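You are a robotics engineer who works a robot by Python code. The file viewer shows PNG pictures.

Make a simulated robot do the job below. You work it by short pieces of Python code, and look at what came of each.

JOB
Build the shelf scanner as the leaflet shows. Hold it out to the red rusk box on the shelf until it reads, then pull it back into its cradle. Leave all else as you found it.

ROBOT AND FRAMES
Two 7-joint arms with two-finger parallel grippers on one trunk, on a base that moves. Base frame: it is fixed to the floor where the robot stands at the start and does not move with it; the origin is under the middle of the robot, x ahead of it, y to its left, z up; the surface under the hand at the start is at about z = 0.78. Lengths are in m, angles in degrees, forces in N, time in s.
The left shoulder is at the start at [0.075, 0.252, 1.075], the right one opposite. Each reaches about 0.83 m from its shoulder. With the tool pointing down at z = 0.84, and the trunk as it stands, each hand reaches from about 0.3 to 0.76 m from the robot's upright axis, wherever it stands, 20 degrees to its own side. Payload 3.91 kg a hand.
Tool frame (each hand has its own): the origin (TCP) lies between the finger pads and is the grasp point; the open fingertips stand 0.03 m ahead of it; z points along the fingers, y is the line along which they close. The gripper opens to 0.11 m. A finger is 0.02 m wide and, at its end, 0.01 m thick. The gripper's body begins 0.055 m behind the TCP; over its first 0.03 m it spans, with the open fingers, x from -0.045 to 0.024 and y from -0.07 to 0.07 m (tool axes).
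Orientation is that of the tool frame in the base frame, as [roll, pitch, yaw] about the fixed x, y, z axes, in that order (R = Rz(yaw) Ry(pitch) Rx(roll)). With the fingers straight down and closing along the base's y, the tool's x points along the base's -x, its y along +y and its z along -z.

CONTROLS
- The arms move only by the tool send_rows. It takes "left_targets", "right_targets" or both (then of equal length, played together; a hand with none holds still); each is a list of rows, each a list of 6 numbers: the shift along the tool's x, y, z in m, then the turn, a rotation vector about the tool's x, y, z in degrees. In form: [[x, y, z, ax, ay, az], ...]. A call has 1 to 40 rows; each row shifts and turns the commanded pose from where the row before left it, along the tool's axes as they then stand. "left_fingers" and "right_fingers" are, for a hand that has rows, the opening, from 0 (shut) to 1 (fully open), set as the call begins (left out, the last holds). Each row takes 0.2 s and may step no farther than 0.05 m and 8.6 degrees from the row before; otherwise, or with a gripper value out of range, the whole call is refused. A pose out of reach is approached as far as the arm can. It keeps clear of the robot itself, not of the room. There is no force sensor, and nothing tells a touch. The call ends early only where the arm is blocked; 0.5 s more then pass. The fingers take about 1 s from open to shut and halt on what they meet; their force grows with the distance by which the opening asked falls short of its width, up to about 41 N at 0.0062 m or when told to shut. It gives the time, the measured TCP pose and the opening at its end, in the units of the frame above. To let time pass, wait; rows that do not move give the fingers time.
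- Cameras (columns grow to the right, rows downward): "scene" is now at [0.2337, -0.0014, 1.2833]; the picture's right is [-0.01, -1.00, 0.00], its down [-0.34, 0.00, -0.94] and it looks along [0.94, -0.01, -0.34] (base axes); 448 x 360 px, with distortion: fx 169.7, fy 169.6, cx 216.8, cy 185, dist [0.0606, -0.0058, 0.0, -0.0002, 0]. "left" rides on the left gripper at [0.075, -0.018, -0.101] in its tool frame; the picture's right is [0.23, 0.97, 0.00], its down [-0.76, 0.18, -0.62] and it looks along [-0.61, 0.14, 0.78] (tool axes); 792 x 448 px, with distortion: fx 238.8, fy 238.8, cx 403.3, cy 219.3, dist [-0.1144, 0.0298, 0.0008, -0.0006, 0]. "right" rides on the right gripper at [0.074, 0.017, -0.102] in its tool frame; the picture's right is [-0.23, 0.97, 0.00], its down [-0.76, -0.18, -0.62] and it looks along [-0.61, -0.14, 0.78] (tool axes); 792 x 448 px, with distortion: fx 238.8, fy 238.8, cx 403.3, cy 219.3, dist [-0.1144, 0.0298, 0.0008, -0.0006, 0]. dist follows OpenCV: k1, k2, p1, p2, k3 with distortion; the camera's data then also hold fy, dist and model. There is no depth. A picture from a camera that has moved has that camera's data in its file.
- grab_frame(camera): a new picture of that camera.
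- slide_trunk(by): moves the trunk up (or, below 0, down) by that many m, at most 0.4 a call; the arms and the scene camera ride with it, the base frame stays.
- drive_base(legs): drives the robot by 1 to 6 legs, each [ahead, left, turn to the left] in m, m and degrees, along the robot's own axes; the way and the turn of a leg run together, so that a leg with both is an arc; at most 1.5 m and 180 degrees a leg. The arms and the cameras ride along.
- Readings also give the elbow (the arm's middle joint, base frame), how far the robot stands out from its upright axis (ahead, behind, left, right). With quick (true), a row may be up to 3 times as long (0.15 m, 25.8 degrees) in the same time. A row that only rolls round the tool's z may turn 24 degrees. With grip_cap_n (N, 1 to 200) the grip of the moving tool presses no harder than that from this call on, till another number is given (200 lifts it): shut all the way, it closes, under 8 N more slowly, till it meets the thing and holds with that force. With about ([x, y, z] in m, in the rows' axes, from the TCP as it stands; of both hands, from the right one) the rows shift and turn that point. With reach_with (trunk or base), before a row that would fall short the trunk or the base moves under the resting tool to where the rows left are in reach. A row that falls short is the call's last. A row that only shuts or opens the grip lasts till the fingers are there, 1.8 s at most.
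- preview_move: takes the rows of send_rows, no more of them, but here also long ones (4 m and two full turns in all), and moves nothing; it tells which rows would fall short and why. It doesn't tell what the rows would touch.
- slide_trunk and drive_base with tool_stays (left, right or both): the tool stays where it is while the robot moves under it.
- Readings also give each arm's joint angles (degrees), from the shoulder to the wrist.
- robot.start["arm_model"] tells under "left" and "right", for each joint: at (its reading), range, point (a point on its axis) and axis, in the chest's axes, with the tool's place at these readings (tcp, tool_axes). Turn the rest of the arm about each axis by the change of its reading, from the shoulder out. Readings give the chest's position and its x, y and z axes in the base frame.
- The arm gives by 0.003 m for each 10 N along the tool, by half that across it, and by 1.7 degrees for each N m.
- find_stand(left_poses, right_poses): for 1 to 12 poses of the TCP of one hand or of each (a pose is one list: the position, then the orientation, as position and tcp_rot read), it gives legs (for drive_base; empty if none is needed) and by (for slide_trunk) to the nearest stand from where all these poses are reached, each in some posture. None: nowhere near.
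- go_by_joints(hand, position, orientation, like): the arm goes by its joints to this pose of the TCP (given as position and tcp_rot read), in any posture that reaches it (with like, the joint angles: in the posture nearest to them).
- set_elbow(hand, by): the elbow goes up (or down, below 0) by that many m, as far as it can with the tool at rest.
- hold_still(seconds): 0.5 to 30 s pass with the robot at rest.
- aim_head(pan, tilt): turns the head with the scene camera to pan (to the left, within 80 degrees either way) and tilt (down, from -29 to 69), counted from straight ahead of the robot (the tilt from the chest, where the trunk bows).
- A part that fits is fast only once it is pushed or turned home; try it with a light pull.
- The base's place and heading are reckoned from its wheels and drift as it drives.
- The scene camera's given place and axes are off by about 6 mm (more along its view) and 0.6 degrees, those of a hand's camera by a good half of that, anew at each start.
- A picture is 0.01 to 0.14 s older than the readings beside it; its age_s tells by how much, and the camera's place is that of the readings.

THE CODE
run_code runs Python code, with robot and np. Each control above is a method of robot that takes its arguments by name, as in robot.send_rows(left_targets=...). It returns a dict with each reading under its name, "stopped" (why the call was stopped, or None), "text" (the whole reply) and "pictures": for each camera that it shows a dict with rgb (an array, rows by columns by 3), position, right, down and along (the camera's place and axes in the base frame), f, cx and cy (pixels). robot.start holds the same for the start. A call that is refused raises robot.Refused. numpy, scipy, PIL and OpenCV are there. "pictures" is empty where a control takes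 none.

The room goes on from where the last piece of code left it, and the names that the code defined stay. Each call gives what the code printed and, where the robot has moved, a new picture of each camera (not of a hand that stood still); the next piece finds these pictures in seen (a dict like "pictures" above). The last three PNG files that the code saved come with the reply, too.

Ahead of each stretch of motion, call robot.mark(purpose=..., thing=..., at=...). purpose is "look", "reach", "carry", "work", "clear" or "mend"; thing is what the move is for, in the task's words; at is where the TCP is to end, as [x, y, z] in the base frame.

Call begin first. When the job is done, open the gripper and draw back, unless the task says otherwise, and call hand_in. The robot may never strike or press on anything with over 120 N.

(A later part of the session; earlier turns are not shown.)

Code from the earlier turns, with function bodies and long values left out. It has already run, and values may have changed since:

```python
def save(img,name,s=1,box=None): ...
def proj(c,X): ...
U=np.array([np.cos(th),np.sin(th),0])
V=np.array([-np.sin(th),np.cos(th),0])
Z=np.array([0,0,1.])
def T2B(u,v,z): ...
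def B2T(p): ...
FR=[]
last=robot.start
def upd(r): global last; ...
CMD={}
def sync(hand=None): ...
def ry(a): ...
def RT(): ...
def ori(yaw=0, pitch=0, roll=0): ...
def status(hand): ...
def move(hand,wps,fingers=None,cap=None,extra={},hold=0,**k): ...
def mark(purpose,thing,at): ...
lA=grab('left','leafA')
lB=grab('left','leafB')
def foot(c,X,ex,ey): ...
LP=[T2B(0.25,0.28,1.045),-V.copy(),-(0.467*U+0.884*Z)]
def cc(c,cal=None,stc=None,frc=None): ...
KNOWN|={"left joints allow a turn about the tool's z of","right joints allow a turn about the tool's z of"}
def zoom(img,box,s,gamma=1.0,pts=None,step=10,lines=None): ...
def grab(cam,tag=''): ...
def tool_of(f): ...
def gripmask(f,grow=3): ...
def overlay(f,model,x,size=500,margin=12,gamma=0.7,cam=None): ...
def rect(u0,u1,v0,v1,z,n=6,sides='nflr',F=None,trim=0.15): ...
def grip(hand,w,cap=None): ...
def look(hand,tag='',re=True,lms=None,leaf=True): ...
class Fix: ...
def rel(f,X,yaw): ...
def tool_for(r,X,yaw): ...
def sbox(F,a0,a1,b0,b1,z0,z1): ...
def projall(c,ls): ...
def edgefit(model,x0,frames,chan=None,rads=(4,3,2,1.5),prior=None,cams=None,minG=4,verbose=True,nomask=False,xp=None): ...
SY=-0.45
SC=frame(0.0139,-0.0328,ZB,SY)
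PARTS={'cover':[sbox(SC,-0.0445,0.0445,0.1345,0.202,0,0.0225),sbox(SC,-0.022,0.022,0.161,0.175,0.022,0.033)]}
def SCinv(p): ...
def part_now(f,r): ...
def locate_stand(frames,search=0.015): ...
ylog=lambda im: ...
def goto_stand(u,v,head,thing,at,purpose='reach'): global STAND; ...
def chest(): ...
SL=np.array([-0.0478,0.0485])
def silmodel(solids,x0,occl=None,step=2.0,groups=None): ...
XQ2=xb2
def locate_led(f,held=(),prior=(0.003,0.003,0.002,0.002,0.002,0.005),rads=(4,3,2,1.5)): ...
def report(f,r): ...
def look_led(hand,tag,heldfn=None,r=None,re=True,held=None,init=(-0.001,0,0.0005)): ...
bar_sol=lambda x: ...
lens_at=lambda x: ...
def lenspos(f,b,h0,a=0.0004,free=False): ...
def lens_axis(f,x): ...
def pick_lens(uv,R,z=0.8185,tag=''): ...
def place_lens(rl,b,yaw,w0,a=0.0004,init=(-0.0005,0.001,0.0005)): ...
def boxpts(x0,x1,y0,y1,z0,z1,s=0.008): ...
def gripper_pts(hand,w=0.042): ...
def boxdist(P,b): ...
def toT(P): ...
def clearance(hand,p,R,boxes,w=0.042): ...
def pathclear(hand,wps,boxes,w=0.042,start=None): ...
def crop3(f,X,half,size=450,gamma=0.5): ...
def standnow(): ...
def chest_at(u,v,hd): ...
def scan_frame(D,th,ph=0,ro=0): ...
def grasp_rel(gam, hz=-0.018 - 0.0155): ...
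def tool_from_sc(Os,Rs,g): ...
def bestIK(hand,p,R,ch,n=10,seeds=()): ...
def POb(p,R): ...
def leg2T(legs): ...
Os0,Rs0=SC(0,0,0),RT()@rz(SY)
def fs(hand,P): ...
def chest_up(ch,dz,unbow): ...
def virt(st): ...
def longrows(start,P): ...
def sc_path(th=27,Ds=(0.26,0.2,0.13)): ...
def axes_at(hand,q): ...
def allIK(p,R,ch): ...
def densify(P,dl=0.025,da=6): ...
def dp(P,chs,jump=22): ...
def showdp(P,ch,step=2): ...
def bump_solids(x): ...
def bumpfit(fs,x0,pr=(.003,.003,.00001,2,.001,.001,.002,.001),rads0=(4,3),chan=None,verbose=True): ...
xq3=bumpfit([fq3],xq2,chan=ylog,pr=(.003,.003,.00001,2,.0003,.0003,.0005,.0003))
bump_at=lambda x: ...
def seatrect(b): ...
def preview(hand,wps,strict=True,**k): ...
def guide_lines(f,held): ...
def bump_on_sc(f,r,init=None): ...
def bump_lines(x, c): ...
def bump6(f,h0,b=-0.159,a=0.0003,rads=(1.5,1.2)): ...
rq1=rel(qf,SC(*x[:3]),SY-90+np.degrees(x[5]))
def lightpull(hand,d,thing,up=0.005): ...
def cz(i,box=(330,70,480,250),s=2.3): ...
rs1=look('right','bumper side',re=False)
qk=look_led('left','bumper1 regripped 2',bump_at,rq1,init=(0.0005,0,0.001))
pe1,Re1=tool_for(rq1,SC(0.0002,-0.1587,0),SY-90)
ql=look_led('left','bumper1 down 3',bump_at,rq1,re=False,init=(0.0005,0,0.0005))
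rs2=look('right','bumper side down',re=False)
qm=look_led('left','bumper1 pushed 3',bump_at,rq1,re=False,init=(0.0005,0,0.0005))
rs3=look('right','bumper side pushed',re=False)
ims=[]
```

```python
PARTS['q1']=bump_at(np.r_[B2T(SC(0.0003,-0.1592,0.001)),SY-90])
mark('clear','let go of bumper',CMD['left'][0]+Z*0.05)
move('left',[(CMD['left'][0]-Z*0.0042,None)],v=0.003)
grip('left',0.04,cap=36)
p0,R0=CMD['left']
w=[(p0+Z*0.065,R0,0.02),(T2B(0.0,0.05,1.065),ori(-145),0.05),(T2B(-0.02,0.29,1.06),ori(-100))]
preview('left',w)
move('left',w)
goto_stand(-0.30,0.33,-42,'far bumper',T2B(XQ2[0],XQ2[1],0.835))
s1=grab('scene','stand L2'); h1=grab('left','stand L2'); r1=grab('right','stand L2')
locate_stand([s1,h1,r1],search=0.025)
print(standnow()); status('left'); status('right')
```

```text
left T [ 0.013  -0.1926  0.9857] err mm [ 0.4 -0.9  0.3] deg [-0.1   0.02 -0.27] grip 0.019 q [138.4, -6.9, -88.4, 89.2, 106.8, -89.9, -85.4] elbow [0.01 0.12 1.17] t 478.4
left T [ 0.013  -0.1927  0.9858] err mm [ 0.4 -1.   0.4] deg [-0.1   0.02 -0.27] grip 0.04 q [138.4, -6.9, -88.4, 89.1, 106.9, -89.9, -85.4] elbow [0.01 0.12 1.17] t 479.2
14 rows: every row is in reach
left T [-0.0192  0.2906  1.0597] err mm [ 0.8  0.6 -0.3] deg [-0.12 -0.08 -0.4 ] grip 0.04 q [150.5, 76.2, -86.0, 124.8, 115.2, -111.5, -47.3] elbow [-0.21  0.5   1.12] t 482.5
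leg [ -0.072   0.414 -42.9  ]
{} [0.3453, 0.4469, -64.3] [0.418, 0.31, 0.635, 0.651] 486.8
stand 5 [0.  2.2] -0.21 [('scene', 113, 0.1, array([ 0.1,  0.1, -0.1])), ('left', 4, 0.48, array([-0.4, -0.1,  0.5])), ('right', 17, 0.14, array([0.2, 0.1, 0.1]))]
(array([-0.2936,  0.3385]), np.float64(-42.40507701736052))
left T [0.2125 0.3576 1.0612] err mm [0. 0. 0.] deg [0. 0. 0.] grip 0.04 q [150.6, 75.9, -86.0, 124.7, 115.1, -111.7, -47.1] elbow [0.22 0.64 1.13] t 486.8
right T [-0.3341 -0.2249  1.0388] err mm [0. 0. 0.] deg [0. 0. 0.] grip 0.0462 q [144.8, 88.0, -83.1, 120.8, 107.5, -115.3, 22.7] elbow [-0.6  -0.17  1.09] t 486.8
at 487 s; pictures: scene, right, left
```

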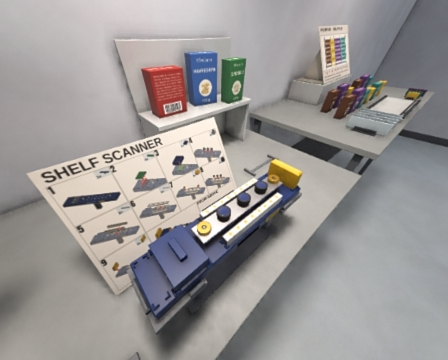

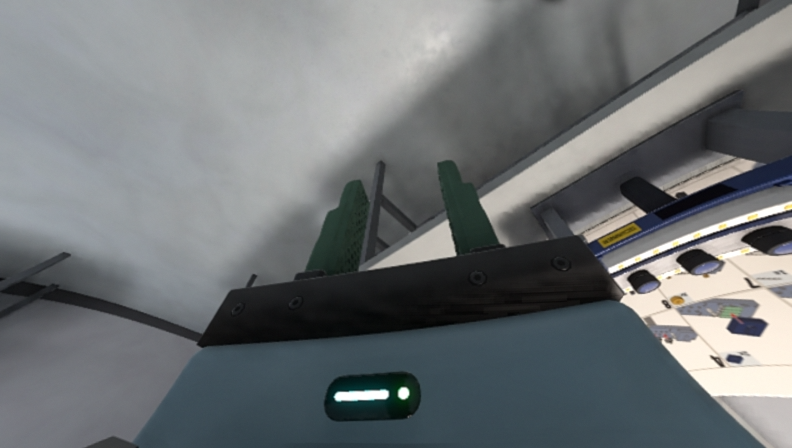

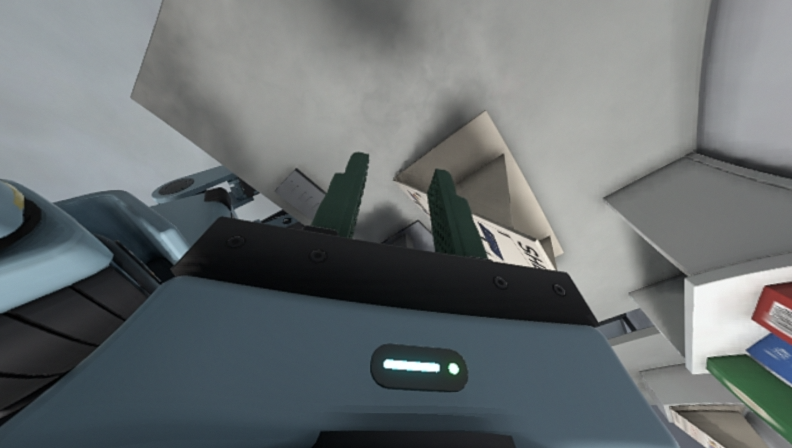

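```python
fr_handle=r1; fs_L2=s1
Rq=ori(XQ2[3]-90); hov=T2B(XQ2[0],XQ2[1],0.884)
w=[(T2B(0.40,0.50,0.99),Rq,0.06),(hov+Z*0.025,Rq,0.02),(hov,Rq)]
preview('left',w+[(hov-Z*0.052,Rq)])
mark('reach','far bumper',T2B(XQ2[0],XQ2[1],0.8335))
move('left',w)
fw1=look('left','bumper2 hover')
xw=bumpfit([fw1],np.r_[XQ2[:4],xq3[4:]],chan=ylog,pr=(.004,.004,.00001,2,.0003,.0003,.0005,.0003),rads0=(8,6,4,3))
save(overlay(fw1,silmodel(bump_solids,xw),xw,size=600,margin=25),'p1.png')
save(zoom(fr_handle,(500,60,792,300),4,0.6,step=0)[::-1,::-1],'p2.png')
```

```text
16 rows: every row is in reach
left T [0.4852 0.5566 0.8841] err mm [0.8 2.5 0.1] deg [ 0.13 -0.06 -0.03] grip 0.04 q [124.9, 84.4, -94.0, 69.9, 90.5, -89.5, -41.9] elbow [0.2  0.67 1.07] t 490.3
  pic 200 bumper2 hover [0.4839 0.5565 0.8833] vs cmd [-0.5  2.4 -0.7] [ 0.04 -0.   -0.04]
  bumper [0.4854 0.5531 0.7814] 18.87 [ 9.6 39.4 50.1  4.1]
at 490 s; pictures: scene, left, p1.png, p2.png
```

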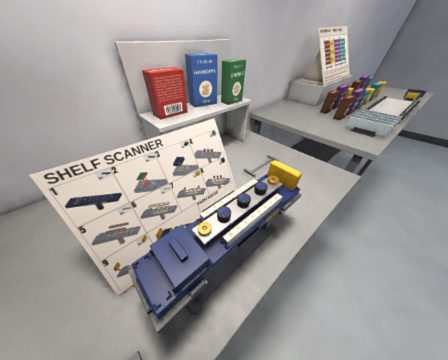

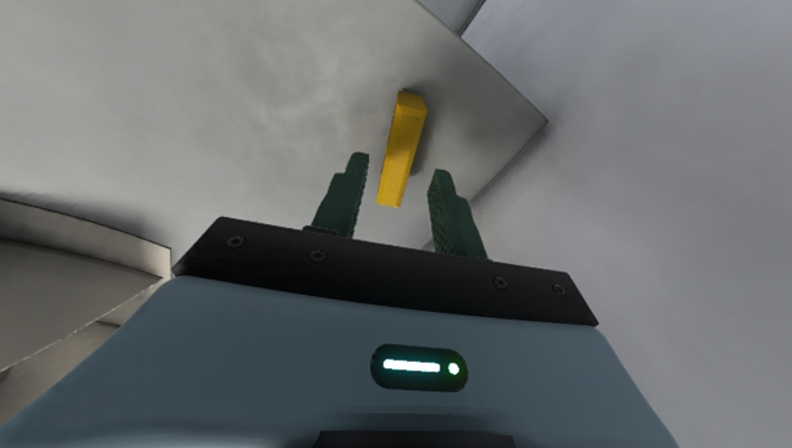

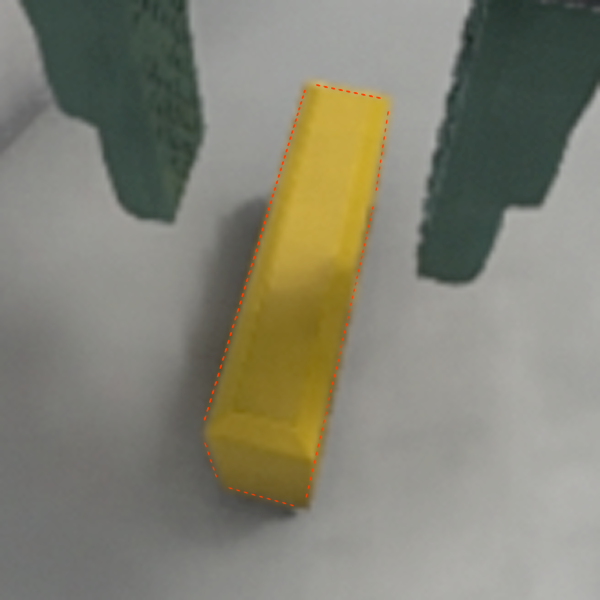

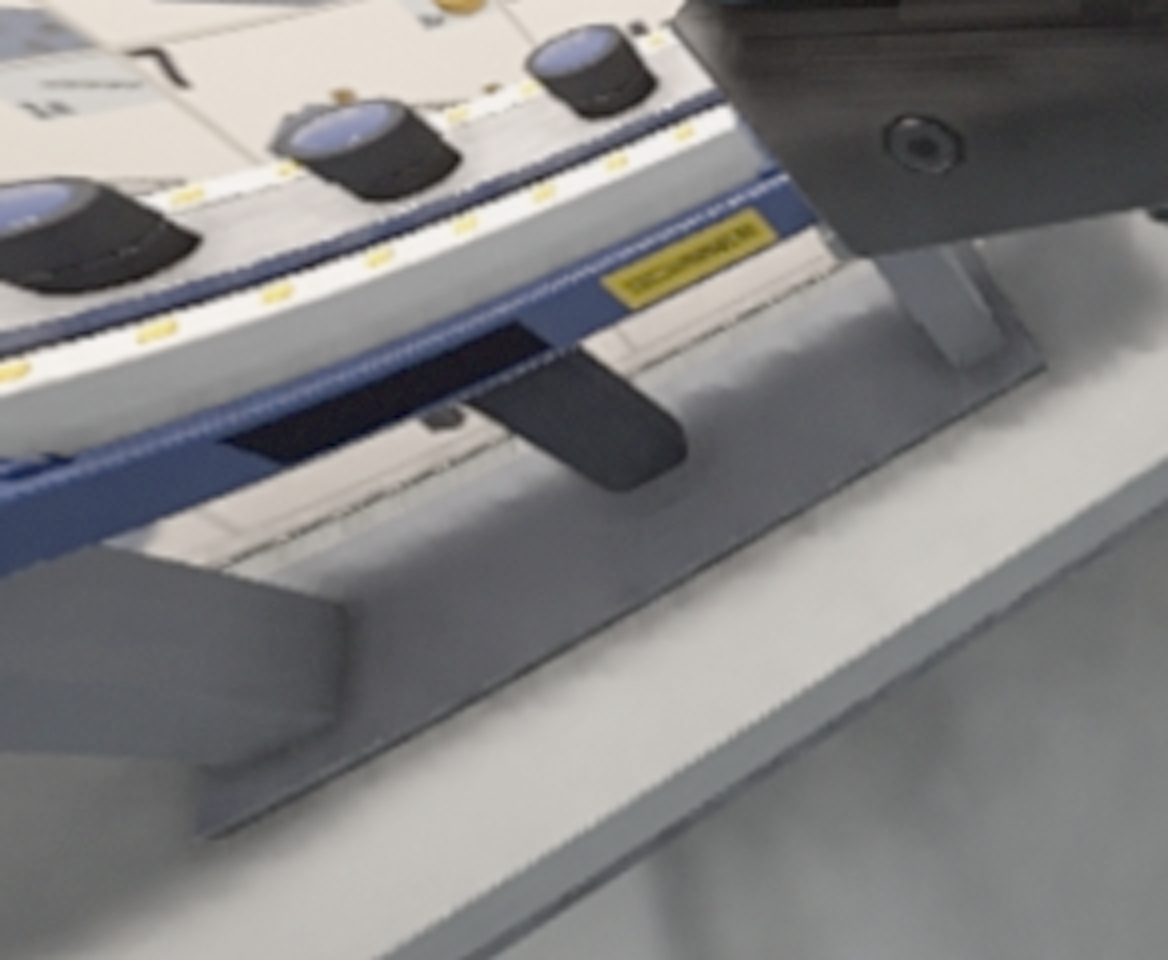

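```python
Rq=ori(xw[3]-90); pg=T2B(xw[0],xw[1],0.7813+0.054)
move('left',[(pg+Z*0.03,Rq,0.008),(pg,Rq)],v=0.016,fingers=0.034/0.11)
fw2=look('left','bumper2 low')
xw2=bumpfit([fw2],xw,chan=ylog,pr=(.003,.003,.00001,2,.0003,.0003,.0005,.0003))
p,R=tool_of(fw2); o=R.T@(T2B(*xw2[:3])-p); print('foot in tool',o)
if abs(o[1])<0.003:
    grip('left',0.0,cap=200)
    fw3=look('left','bumper2 gripped')
    xw3=bumpfit([fw3],xw2,chan=ylog,pr=(.003,.003,.00001,2,.0003,.0003,.0005,.0003))
    p,R=tool_of(fw3); print('foot in tool',R.T@(T2B(*xw3[:3])-p))
    rw=rel(fw3,T2B(*xw3[:3]),xw3[3])
    save(overlay(fw3,silmodel(bump_solids,xw3),xw3,size=600,margin=25),'p1.png')
pe,Re=tool_for(rw,SC(0,0.2227,0),SY+90)
print(np.round(B2T(pe),4),np.round(RT().T@Re,2))
w=[(p+Z*0.08,R,0.03),(T2B(0.30,0.47,1.0),ori(-50),0.08),(T2B(0.06,0.33,1.05),ori(-20),0.06),(pe+Z*0.055+V*0.015,Re,0.02),(pe+Z*0.014,Re)]
preview('left',w+[(pe-Z*0.015,Re)],strict=False)
print(fs('left',[(pe,Re)]))
```

```text
left T [0.4876 0.5516 0.8365] err mm [ 2.2 -1.5  1.2] deg [-0.09 -0.03 -0.18] grip 0.0338 q [118.7, 82.9, -95.9, 68.5, 92.9, -81.8, -43.5] elbow [0.2  0.67 1.07] t 491.6
  pic 201 bumper2 low [0.4875 0.5517 0.836 ] vs cmd [ 2.1 -1.4  0.7] [-0.11 -0.01 -0.17]
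  bumper [0.4866 0.553  0.7814] 19.15 [ 9.5 39.4 50.   4.2]
foot in tool [ 0.0016 -0.0005  0.0546]
left T [0.4876 0.5516 0.8365] err mm [ 0.  -0.1  0.5] deg [ 0.02 -0.02 -0.01] grip 0.019 q [118.7, 82.9, -95.9, 68.5, 92.8, -81.8, -43.5] elbow [0.2  0.67 1.07] t 492.1
  pic 202 bumper2 gripped [0.4875 0.5517 0.836 ] vs cmd [ 0.  0. -0.] [ 0.01 -0.   -0.  ]
  bumper [0.4872 0.5532 0.7814] 18.71 [ 9.8 39.4 50.3  4.1]
foot in tool [0.0016 0.0001 0.0546]
[0.0172 0.1898 0.9846] [[-1.    0.01  0.  ]
 [ 0.01  1.   -0.  ]
 [-0.   -0.   -1.  ]]
19 rows: left hand would fall short: row 14, 15, 16, 17, 18, 19 (row 14: the arm would meet the robot's body; short by 0.008 m and 1.0 degrees; another posture of the arm reaches the last pose; with reach_with the robot looks for a place from which the rows are in reach)
('here', 0.0)
at 492 s; pictures: scene, left, p1.png
```

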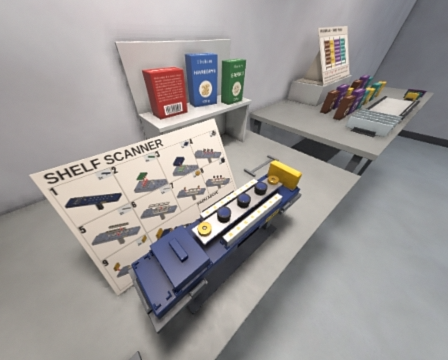

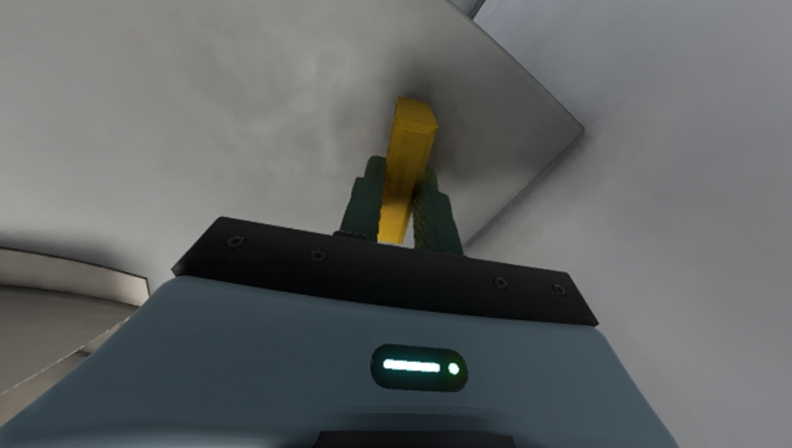

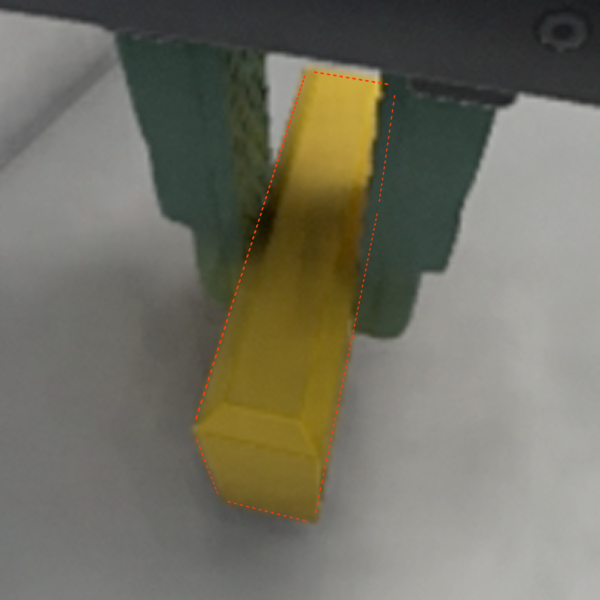

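```python
f=fr_handle; print(f['id'],B2T(cc(f)['position']))
def handle_solids(x):
    # a,b centre, half a, half b, bottom h, chamfer
    a,b,ha,hb,h0,c=x[:6]
    pts=[(sa*(ha-c*k),sb*(hb-c*(1-k))) for sa,sb,ks in((1,1,(0,1)),(-1,1,(1,0)),(-1,-1,(0,1)),(1,-1,(1,0))) for k in ks]
    n=8; Vv=np.array([SC(a+p[0],b+p[1],h) for h in(h0,-0.017) for p in pts])
    return [(Vv,[(i,(i+1)%n) for i in range(n)]+[(n+i,n+(i+1)%n) for i in range(n)]+[(i,n+i) for i in range(n)])]
slab=[sbox(SC,-0.048,0.048,-0.175,0.237,-0.017,0.001)]
x0=np.array([0,0.031,0.015,0.015,-0.088,0.004])
def hm(x0): return silmodel(handle_solids,x0,occl=slab)
ims=[]
fs_=[fr_handle,FR[8],FR[0],FR[46]]
for f in fs_:
    c=cc(f); q=proj(c,SC(0,0.031,-0.055)[None])[0]; s=45 if f['cam']!='scene' else 25
    box=(int(q[0])-s,int(q[1])-s,int(q[0])+s,int(q[1])+s)
    im=zoom(f,box,225/s,0.5,step=0,lines=projall(c,hm(x0)(x0,c)+rect(-0.048,0.048,-0.05,0.1,-0.017,20,F=SC,sides='n',trim=0)+rect(-0.048,0.048,-0.05,0.1,0.001,20,F=SC,sides='n',trim=0))); ims.append(im if f['cam']=='scene' else im[::-1,::-1])
save(np.vstack([np.hstack(ims[:2]),np.hstack(ims[2:])]),'p1.png')
```

```text
199 [-0.3901 -0.1737  1.1394]
at 492 s; pictures: p1.png
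```

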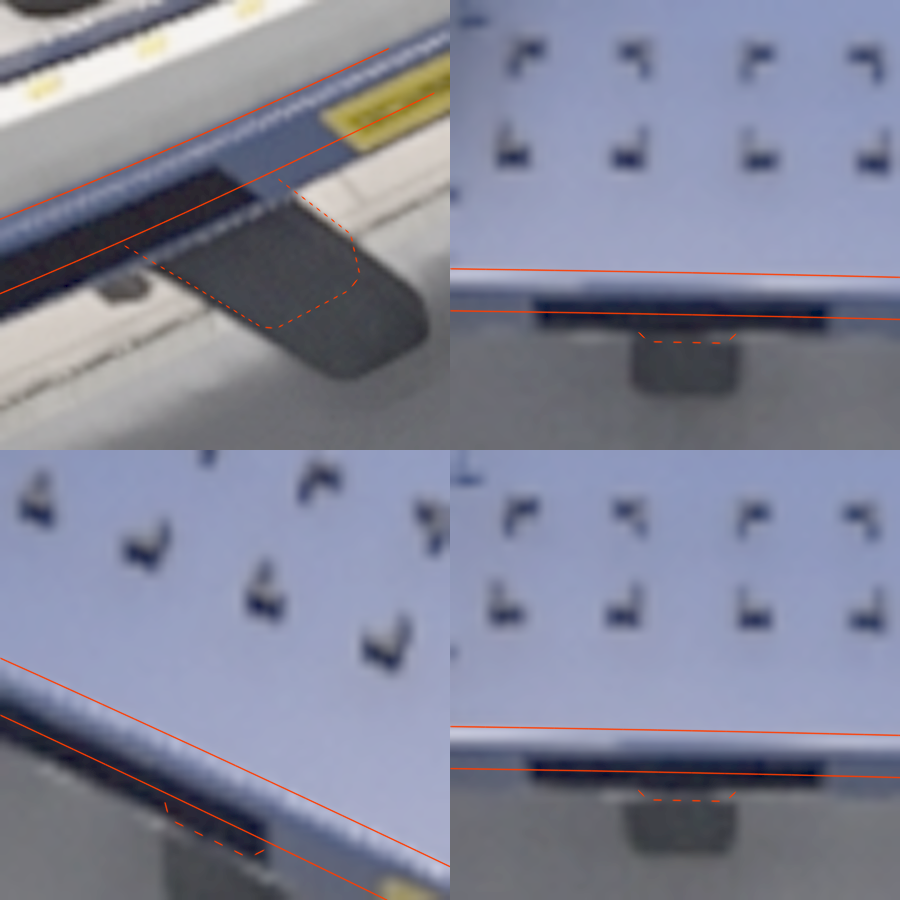

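```python
print(SL)
locate_led(fr_handle,[],prior=(0.002,0.002,0.001,0.001,0.001,0.003),rads=(3,2,1.5))
slab=[sbox(SC,-0.051,0.051,-0.175,0.237,-0.025,0.001)]
def handle_solids(x):
    a,b,ha,hb,h0,c=x[:6]
    pts=[(sa*(ha-c*k),sb*(hb-c*(1-k))) for sa,sb,ks in((1,1,(0,1)),(-1,1,(1,0)),(-1,-1,(0,1)),(1,-1,(1,0))) for k in ks]
    n=8; Vv=np.array([SC(a+p[0],b+p[1],h) for h in(h0,-0.024) for p in pts])
    return [(Vv,[(i,(i+1)%n) for i in range(n)]+[(n+i,n+(i+1)%n) for i in range(n)]+[(i,n+i) for i in range(n)])]
x=np.array([0,0.032,0.016,0.016,-0.113,0.004])
for rads in((4,3),(2,1.5)): x=edgefit(hm(x),x,fs_[:1],prior=[.0005,.003,.003,.003,.01,.002],rads=rads)
xh=x
x2=x.copy()
for rads in((3,2),(2,1.5)): x2=edgefit(hm(x2),x2,fs_,prior=[.005,.003,.003,.003,.01,.002],rads=rads)
def slabf(x,c): return rect(x[0],0.048,-0.1,0.0,x[1],20,F=SC,sides='n',trim=0)+rect(x[0],0.048,0.06,0.11,x[1],10,F=SC,sides='n',trim=0)
xsl=edgefit(slabf,[-0.0485,-0.025],[fr_handle],prior=[.0001,.004],rads=(3,2,1.5))
ims=[]
for f in fs_:
    c=cc(f); q=proj(c,SC(0,0.031,-0.065)[None])[0]; s=45 if f['cam']!='scene' else 25
    box=(int(q[0])-s,int(q[1])-s,int(q[0])+s,int(q[1])+s)
    im=zoom(f,box,225/s,0.5,step=0,lines=projall(c,hm(x2)(x2,c)+rect(-0.0485,0.048,-0.05,0.1,xsl[1],20,F=SC,sides='n',trim=0)+rect(-0.0485,0.048,-0.05,0.1,0.001,20,F=SC,sides='n',trim=0))); ims.append(im if f['cam']=='scene' else im[::-1,::-1])
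save(np.vstack([np.hstack(ims[:2]),np.hstack(ims[2:])]),'p1.png')
```

```text
[-0.0478  0.0485]
  locate_led 199 n 64 corr mm [ 2.4 -1.3  0.3] deg [-0.04 -0.02  0.2 ]
fit [-0.      0.0319  0.015   0.0162 -0.1205  0.0047] n [96] med px 0.11
fit [-0.      0.0319  0.0148  0.0161 -0.1208  0.0044] n [104] med px 0.12
fit [ 0.0003  0.032   0.0143  0.0163 -0.1214  0.0043] n [104, 20, 22, 20] med px 0.12
fit [ 0.0003  0.032   0.0143  0.0163 -0.1213  0.0042] n [104, 20, 20, 20] med px 0.12
fit [-0.0485 -0.0239] n [24] med px 0.25
at 492 s; pictures: p1.png
```

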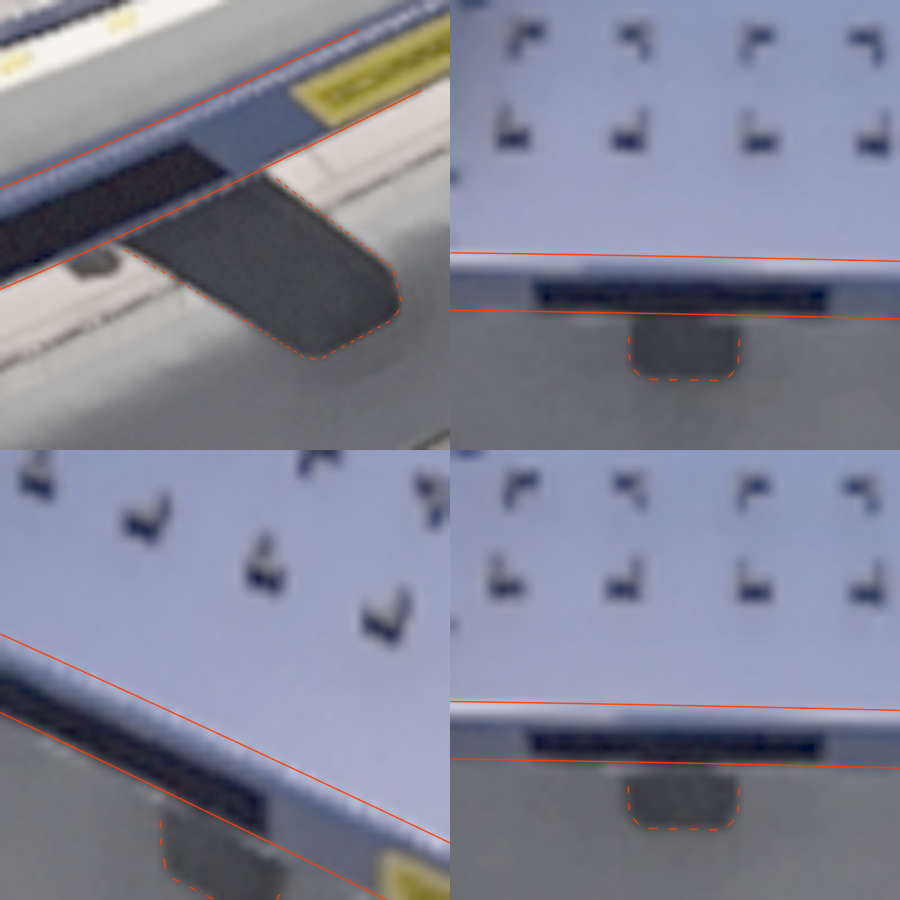

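```python
p,R=CMD['left']
w=[(p+Z*0.07,R,0.03),(T2B(0.34,0.46,0.97),ori(-52),0.08),(T2B(0.215,0.375,0.98),ori(-32))]
preview('left',w)
mark('carry','far bumper',pe)
move('left',w)
ch_low=chest()
r=upd(robot.slide_trunk(by=0.11)); print({k:r[k] for k in r if k not in KNOWN}); sync()
ch=chest(); print(B2T(ch_low[0]),B2T(ch[0]),np.round(RT().T@ch[1],3),last['trunk travel left (down, up)'],last['stands out'],standnow()); status('left'); status('right')
```

```text
11 rows: every row is in reach
left T [0.2154 0.3739 0.9773] err mm [ 0.4 -1.1 -2.7] deg [-0.28 -0.06  0.09] grip 0.019 q [125.8, 84.0, -75.2, 132.5, 103.6, -103.6, 60.7] elbow [0.2  0.67 1.09] t 496.3
{}
[-0.2514  0.2982  1.0854] [-0.2705  0.3157  1.1962] [[ 0.69   0.673  0.267]
 [-0.628  0.74  -0.243]
 [-0.361  0.     0.932]] [-0.449, 0.065] [0.403, 0.28, 0.646, 0.648] (array([-0.2935,  0.3388]), np.float64(-42.40507701736052))
left T [0.2148 0.3752 1.0873] err mm [0. 0. 0.] deg [0. 0. 0.] grip 0.019 q [85.3, 77.0, -43.1, 128.1, 99.0, -110.2, 60.9] elbow [0.2  0.66 1.16] t 498.6
right T [-0.3325 -0.2252  1.1468] err mm [0. 0. 0.] deg [0. 0. 0.] grip 0.0462 q [112.6, 84.2, -63.6, 116.9, 104.0, -114.9, 21.8] elbow [-0.6  -0.17  1.2 ] t 498.6
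at 499 s; pictures: scene, right, left
```

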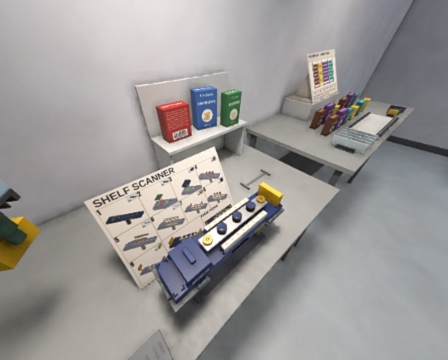

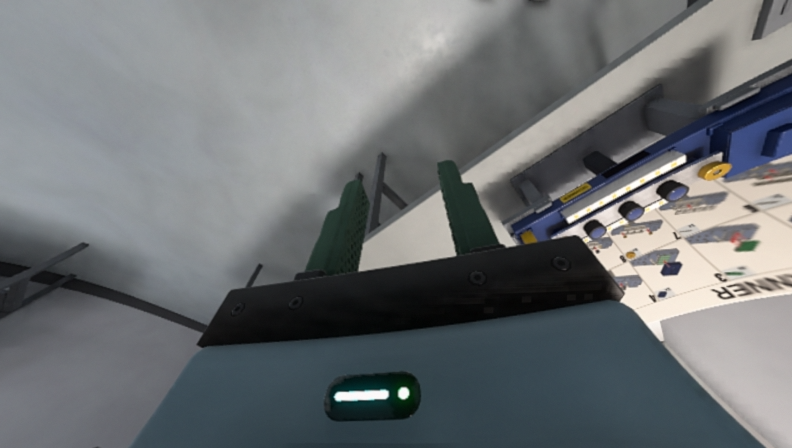

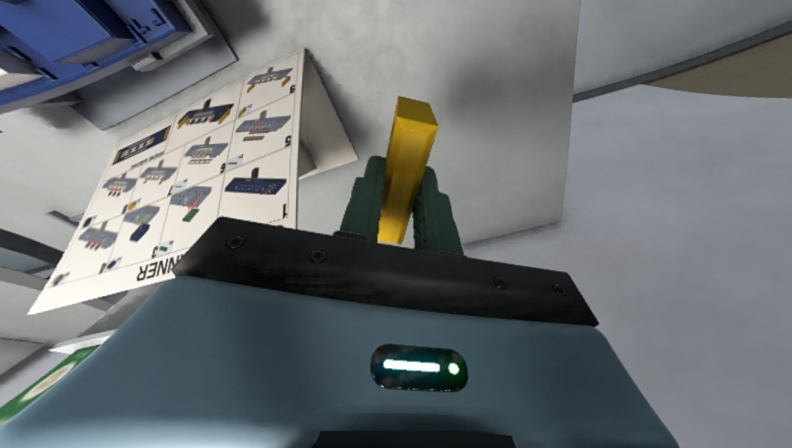

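```python
CH0=chest(); (su,sv),sh_=standnow(); AX0=T2B(su,sv,0)
HB=0.032
def grasp_rel(gam,gap=0.0015,da=0.0):
    gm=np.radians(gam); hz=-0.024-gap-0.03*np.sin(gm)-0.01*np.cos(gm)
    return np.array([da,HB,hz]), RT().T@ori(180,-(90+gam))
SCP=np.concatenate([boxpts(-0.049,0.049,-0.176,0.238,-0.025,0.001,0.012),boxpts(-0.015,0.015,0.016,0.048,-0.122,-0.025,0.012),boxpts(-0.043,0.043,-0.13,0.205,0,0.023,0.012),
  boxpts(-0.015,0.015,-0.125,0.125,0.02,0.046,0.012),boxpts(-0.04,0.04,-0.17,-0.148,0,0.052,0.012),boxpts(-0.04,0.04,0.212,0.234,0,0.052,0.012)])
def leafdist(P):
    A=np.array([0.10,0.7813]);B=np.array([0.25,1.048]);C=np.array([0.30,0.7813]); X=P[:,[0,2]]
    def sd(a,b):
        t=np.clip((X-a)@(b-a)/((b-a)@(b-a)),0,1); return np.linalg.norm(X-a-t[:,None]*(b-a),axis=1)
    d=np.minimum(sd(A,B),sd(B,C)); cr=lambda a,b:(b-a)[0]*(X-a)[:,1]-(b-a)[1]*(X-a)[:,0]
    ins=(cr(A,B)<0)&(cr(B,C)<0); dv=np.maximum(np.maximum(-0.155-P[:,1],P[:,1]-0.268),0)
    return np.where(ins,np.where(dv>0,dv,-d),np.hypot(d,dv)).min()
SHELF=[(0.40,0.585,-0.518,-0.045,0.78,0.997),(0.464,0.53,-0.361,-0.083,0.997,1.19),(0.423,0.50,-0.484,-0.39,0.997,1.16)]
def sc_clear(O,Rs):
    P=toT(O+SCP@Rs.T); return round(leafdist(P)*1e3),round(min(boxdist(P,b) for b in SHELF)*1e3)
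def sc_path(th=27,Ds=(0.26,0.2,0.14),dv=0.0):
    S=[(Os0,Rs0),(Os0+Z*0.04,Rs0)]
    for O,t in ((T2B(0.07,-0.02+dv/2,1.02),12),(T2B(0.12,-0.02+dv,1.07),35),(T2B(0.16,-0.04+dv,1.13),65),(T2B(0.18,-0.09+dv/2,1.155),95)):
        S.append((O,RT()@ry(t)))
    return S+[scan_frame(D,th) for D in Ds]
print([sc_clear(*s) for s in densify(sc_path(Ds=(0.26,0.2,0.10)),0.03,10)])
g=grasp_rel(16); pg,Rg=tool_from_sc(Os0,Rs0,g); print(B2T(pg))
print(clearance('right',pg,Rg,[(-0.115,0.585,-0.65,0.65,0.70,0.7813)],w=0.05))
Pg=[(pg-Rg[:,2]*0.0-U*0.075,Rg)]
best=[]
for u in(-0.34,-0.36,-0.38,-0.40):
    for v in(0.0,0.05,0.1,0.15):
        row=[]
        for hd in(-20,-10,0):
            ch=chest_at(u,v,hd); P=densify(Pg+[tool_from_sc(*s,g) for s in sc_path()]); nA=len(densify(Pg+[tool_from_sc(*s,g) for s in sc_path()[:6]]))
            a=dp(P[:nA],ch)[0]; Dm=[D for D in np.arange(0.28,0.09,-0.01) if (lambda s: s is not None and s[1].max()>8)(allIK(*tool_from_sc(*scan_frame(D,27),g),ch))]
            row.append((hd,round(a),round(min(Dm),2) if Dm else None))
        print(u,v,row)
```

```text
[(76, 337), (85, 337), (94, 337), (93, 319), (93, 300), (89, 282), (84, 268), (81, 252), (75, 236), (73, 228), (71, 221), (70, 216), (73, 212), (69, 208), (67, 206), (66, 206), (63, 205), (61, 197), (60, 183), (45, 166), (35, 151), (33, 136), (29, 118), (24, 97), (26, 72), (41, 48)]
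[ 0.0142 -0.0008  0.8866]
{'fing': 81, 'body': 21, 'wrist': 11, 'cam': 117}
-0.34 0.0 [(-20, 0, np.float64(0.25)), (-10, 2, np.float64(0.17)), (0, -1, np.float64(0.11))]
-0.34 0.05 [(-20, 6, np.float64(0.22)), (-10, 5, np.float64(0.15)), (0, 1, np.float64(0.1))]
-0.34 0.1 [(-20, 13, np.float64(0.21)), (-10, 8, np.float64(0.15)), (0, 2, np.float64(0.09))]
-0.34 0.15 [(-20, 15, np.float64(0.2)), (-10, 7, np.float64(0.14)), (0, -1, np.float64(0.09))]
-0.36 0.0 [(-20, 7, np.float64(0.27)), (-10, 9, np.float64(0.19)), (0, 3, np.float64(0.13))]
-0.36 0.05 [(-20, 13, np.float64(0.25)), (-10, 12, np.float64(0.18)), (0, 5, np.float64(0.12))]
-0.36 0.1 [(-20, 20, np.float64(0.23)), (-10, 15, np.float64(0.17)), (0, 7, np.float64(0.12))]
-0.36 0.15 [(-20, 18, np.float64(0.23)), (-10, 10, np.float64(0.17)), (0, 2, np.float64(0.11))]
-0.38 0.0 [(-20, 14, None), (-10, 15, np.float64(0.22)), (0, 7, np.float64(0.16))]
-0.38 0.05 [(-20, 20, np.float64(0.28)), (-10, 17, np.float64(0.21)), (0, 9, np.float64(0.15))]
-0.38 0.1 [(-20, 26, np.float64(0.26)), (-10, 18, np.float64(0.2)), (0, 10, np.float64(0.14))]
-0.38 0.15 [(-20, 22, np.float64(0.26)), (-10, 14, np.float64(0.2)), (0, 6, np.float64(0.14))]
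-0.4 0.0 [(-20, 11, None), (-10, 18, np.float64(0.25)), (0, 10, np.float64(0.18))]
-0.4 0.05 [(-20, 19, None), (-10, 20, np.float64(0.23)), (0, 12, np.float64(0.17))]
-0.4 0.1 [(-20, 26, None), (-10, 22, np.float64(0.23)), (0, 14, np.float64(0.17))]
-0.4 0.15 [(-20, 26, None), (-10, 17, np.float64(0.22)), (0, 9, np.float64(0.16))]
at 499 s; pictures: none, as the robot has not moved
```

```python
import inspect
status('left'); status('right'); print(standnow())
```

```text
left T [0.2148 0.3752 1.0873] err mm [0. 0. 0.] deg [0. 0. 0.] grip 0.019 q [85.3, 77.0, -43.1, 128.1, 99.0, -110.2, 60.9] elbow [0.2  0.66 1.16] t 498.6
right T [-0.3325 -0.2252  1.1468] err mm [0. 0. 0.] deg [0. 0. 0.] grip 0.0462 q [112.6, 84.2, -63.6, 116.9, 104.0, -114.9, 21.8] elbow [-0.6  -0.17  1.2 ] t 498.6
(array([-0.2935,  0.3388]), np.float64(-42.40507701736052))
at 499 s; pictures: none, as the robot has not moved
```

```python
f=grab('scene','s_rec'); 
from PIL import Image
Image.fromarray(f['rgb']).resize((1344,1080),Image.LANCZOS).save('/tmp/s_rec.png')
import os; print([x for x in os.listdir('/tmp') if 'leaf' in x.lower()], os.getcwd(), [x for x in os.listdir('.') if 'leaf' in x.lower()])
```

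```text
[] /workdir/runs/start0 []
at 499 s; pictures: s_rec.png
```

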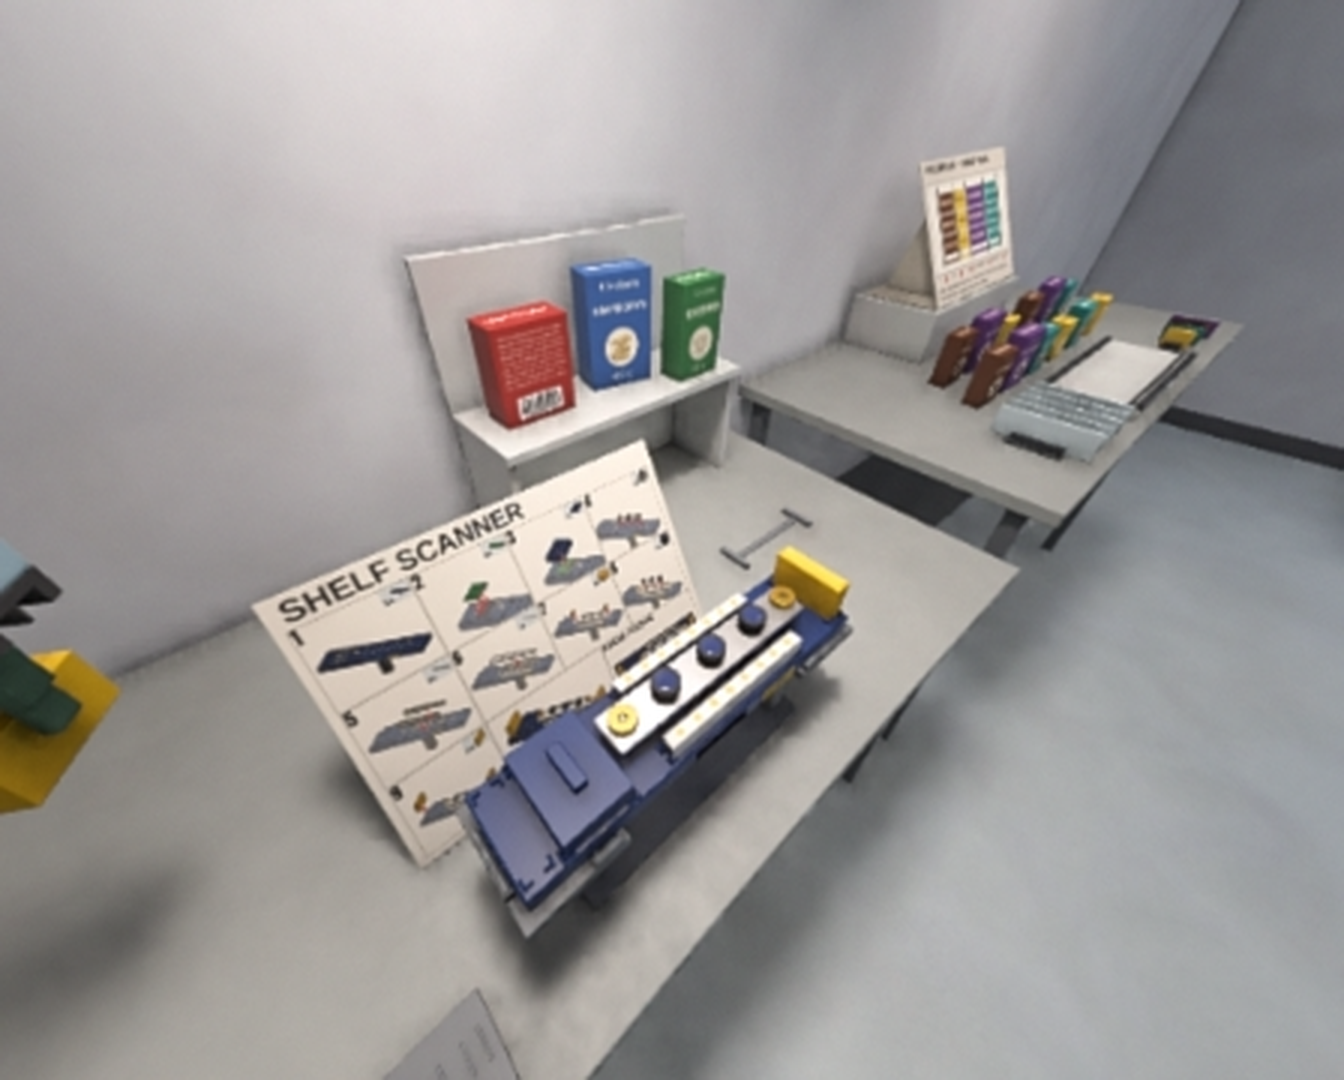

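```python
print(LP); print(lA['id'],lA['cam'],lB['id'],lB['cam'])
import cv2
def leafrect(f,ppm=3000):
    c=cc(f); O,a,b=LP[0],LP[1],LP[2]
    s=np.arange(-0.30,0.30,1/ppm); t=np.arange(-0.22,0.22,1/ppm)
    X=O+s[None,:,None]*a+t[:,None,None]*b
    q=proj(c,X.reshape(-1,3)).reshape(len(t),len(s),2).astype(np.float32)
    return cv2.remap(f['rgb'],q[...,0],q[...,1],cv2.INTER_CUBIC)
Image.fromarray(leafrect(lA,2400)).save('/tmp/lA.png'); Image.fromarray(leafrect(lB,2400)).save('/tmp/lB.png')
```

```text
[array([0.8291, 0.1895, 1.0437]), array([-0.3801, -0.9249,  0.    ]), array([-0.4597,  0.1889, -0.8677])]
6 left 7 left
at 499 s; pictures: lA.png, lB.png
```

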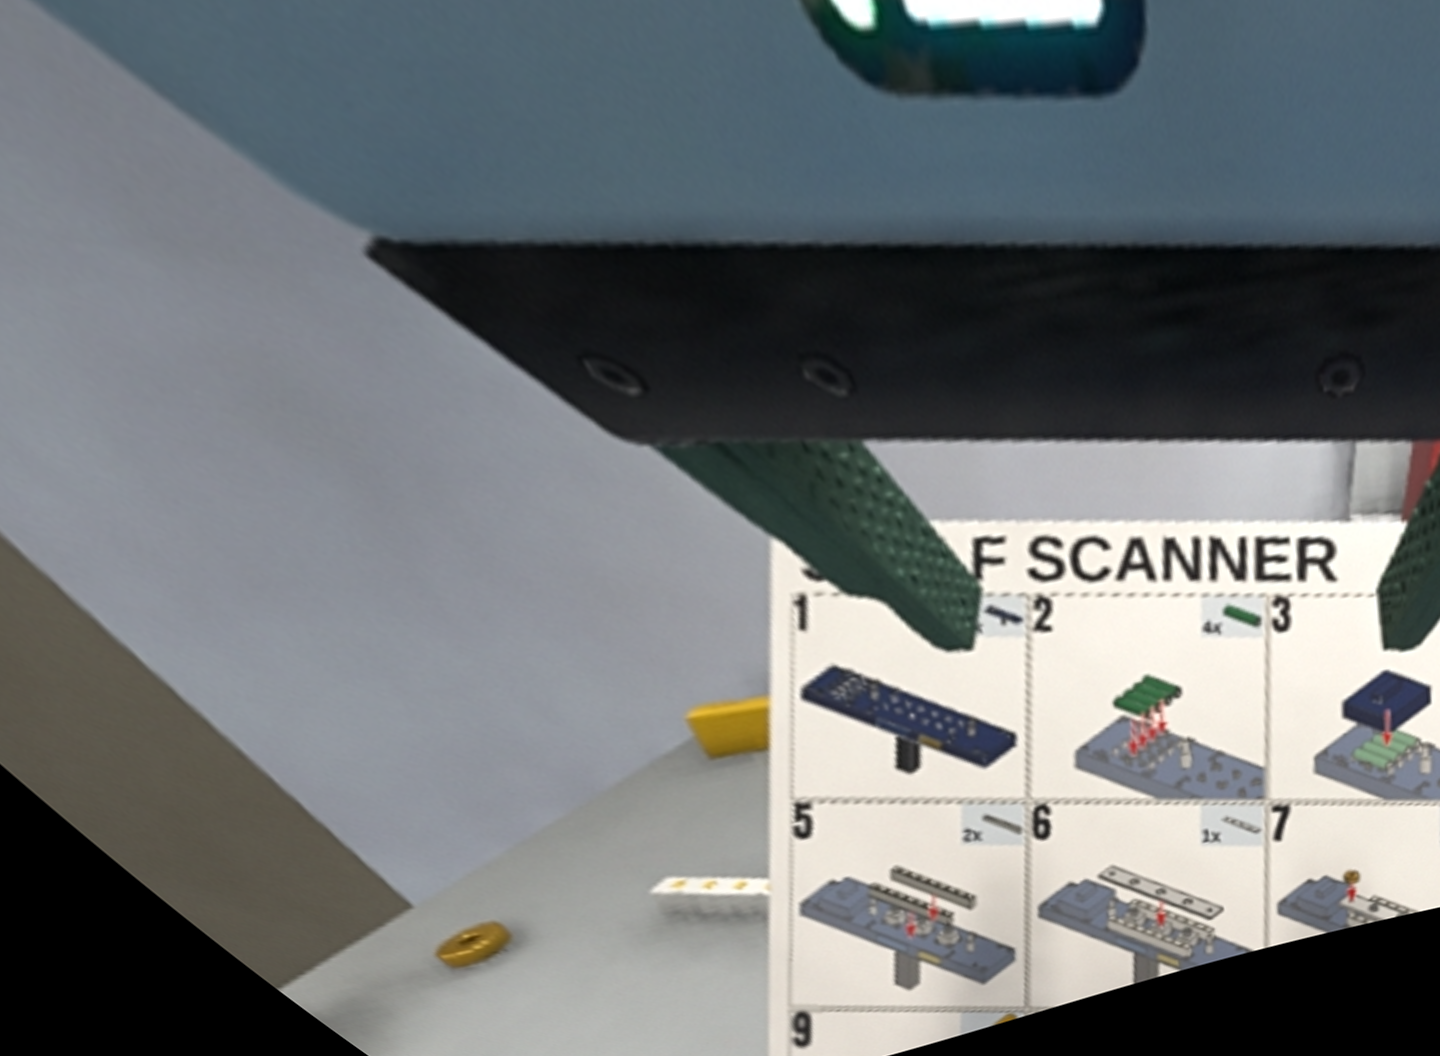

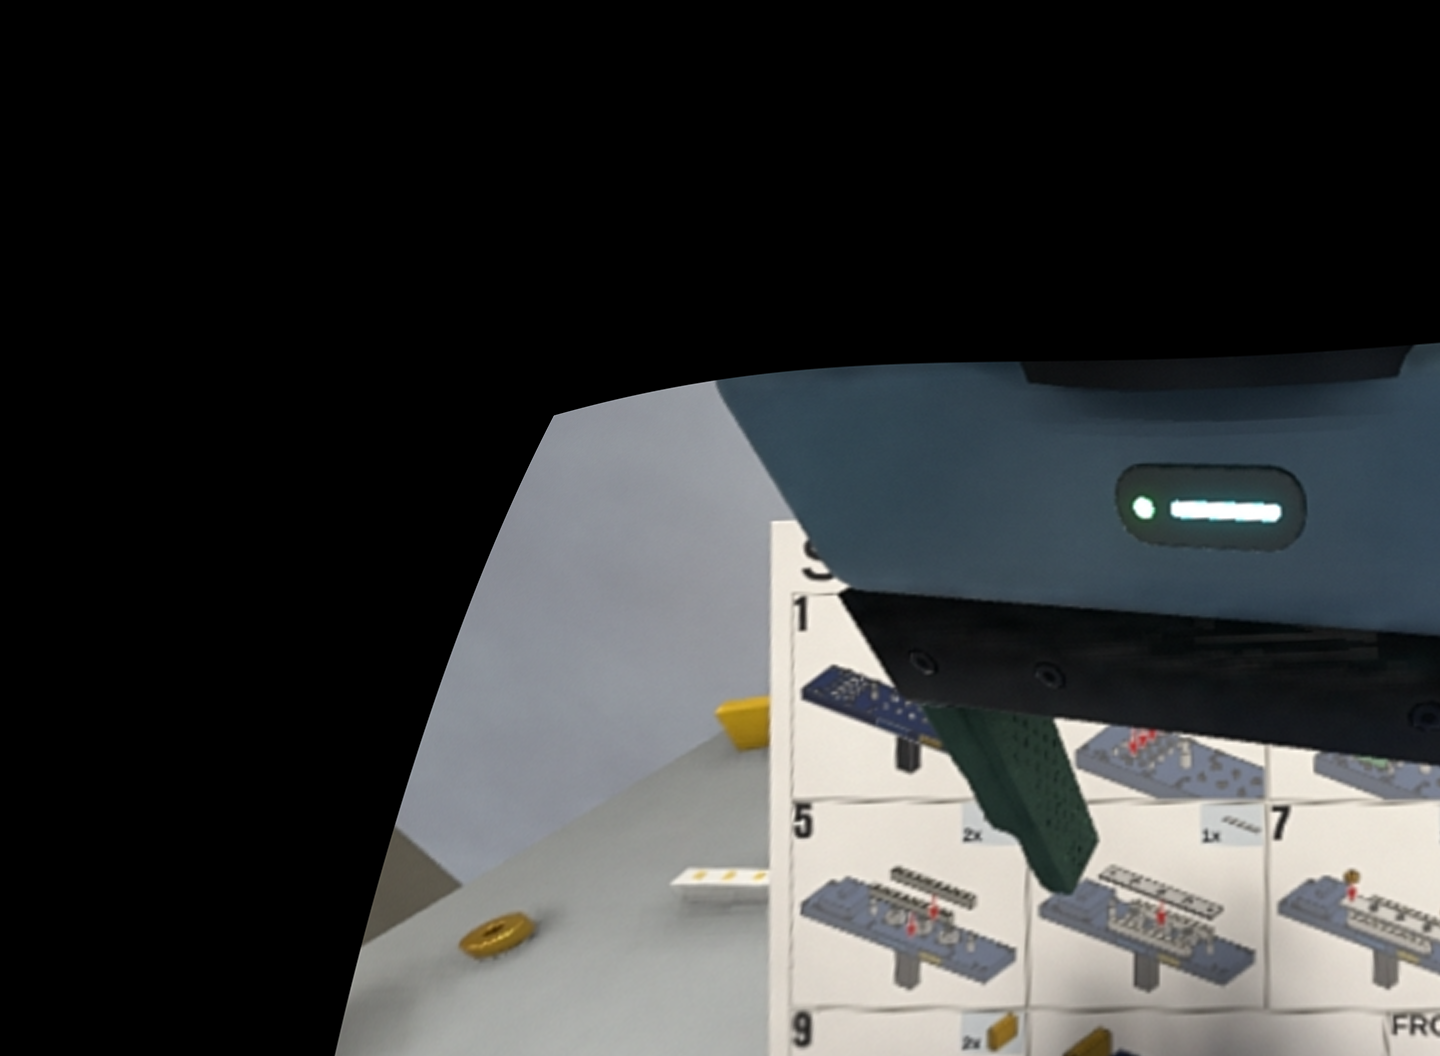

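```python
def leafrect(f,ppm=3000):
    c=cc(f); O,a,b=LP[0],LP[1],LP[2]
    s=np.arange(0.01,0.46,1/ppm); t=np.arange(-0.01,0.32,1/ppm)
    X=O+s[None,:,None]*a+t[:,None,None]*b
    q=proj(c,X.reshape(-1,3)).reshape(len(t),len(s),2).astype(np.float32)
    return cv2.remap(f['rgb'],q[...,0],q[...,1],cv2.INTER_CUBIC)
Xc=LP[0]+LP[1]*0.34+LP[2]*0.26
frs=FR.values() if isinstance(FR,dict) else FR
sc=[]
for f in frs:
    if f['cam']=='scene': continue
    c=cc(f); q=proj(c,Xc)
    if np.isfinite(q).all() and 60<q[0]<730 and 40<q[1]<410 and not gripmask(f,3)[int(q[1]),int(q[0])]:
        sc.append((foot(c,Xc,LP[1],LP[2]),f['id'],f['cam'],f.get('tag')))
sc.sort(); print(sc[:12])
byid={f['id']:f for f in frs}
for k,i in enumerate([sc[0][1],sc[3][1]]): Image.fromarray(leafrect(byid[i],2800)).save(f'/tmp/lf{k}.png')
```

```text
[(np.float64(0.000976865579360981), 130, 'left', 'nut L on thread'), (np.float64(0.0010079468299514433), 129, 'left', 'nut L over pin'), (np.float64(0.0010316294606212246), 128, 'left', 'nut L above'), (np.float64(0.0011118612052872746), 94, 'right', 'down'), (np.float64(0.0011127429057820543), 95, 'right', 'pushed'), (np.float64(0.0011225535186465381), 96, 'right', 'pulled'), (np.float64(0.0011270870277449287), 93, 'right', 'low'), (np.float64(0.0011712565384122283), 104, 'right', 'plate down'), (np.float64(0.001171364185643397), 106, 'right', 'plate released'), (np.float64(0.0011790570027400838), 92, 'right', 'bar2 hover'), (np.float64(0.0011845875002973712), 107, 'right', 'plate pressed'), (np.float64(0.0011891705691917513), 168, 'right', 'lens stroke 3c')]
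at 499 s; pictures: lf0.png, lf1.png
```

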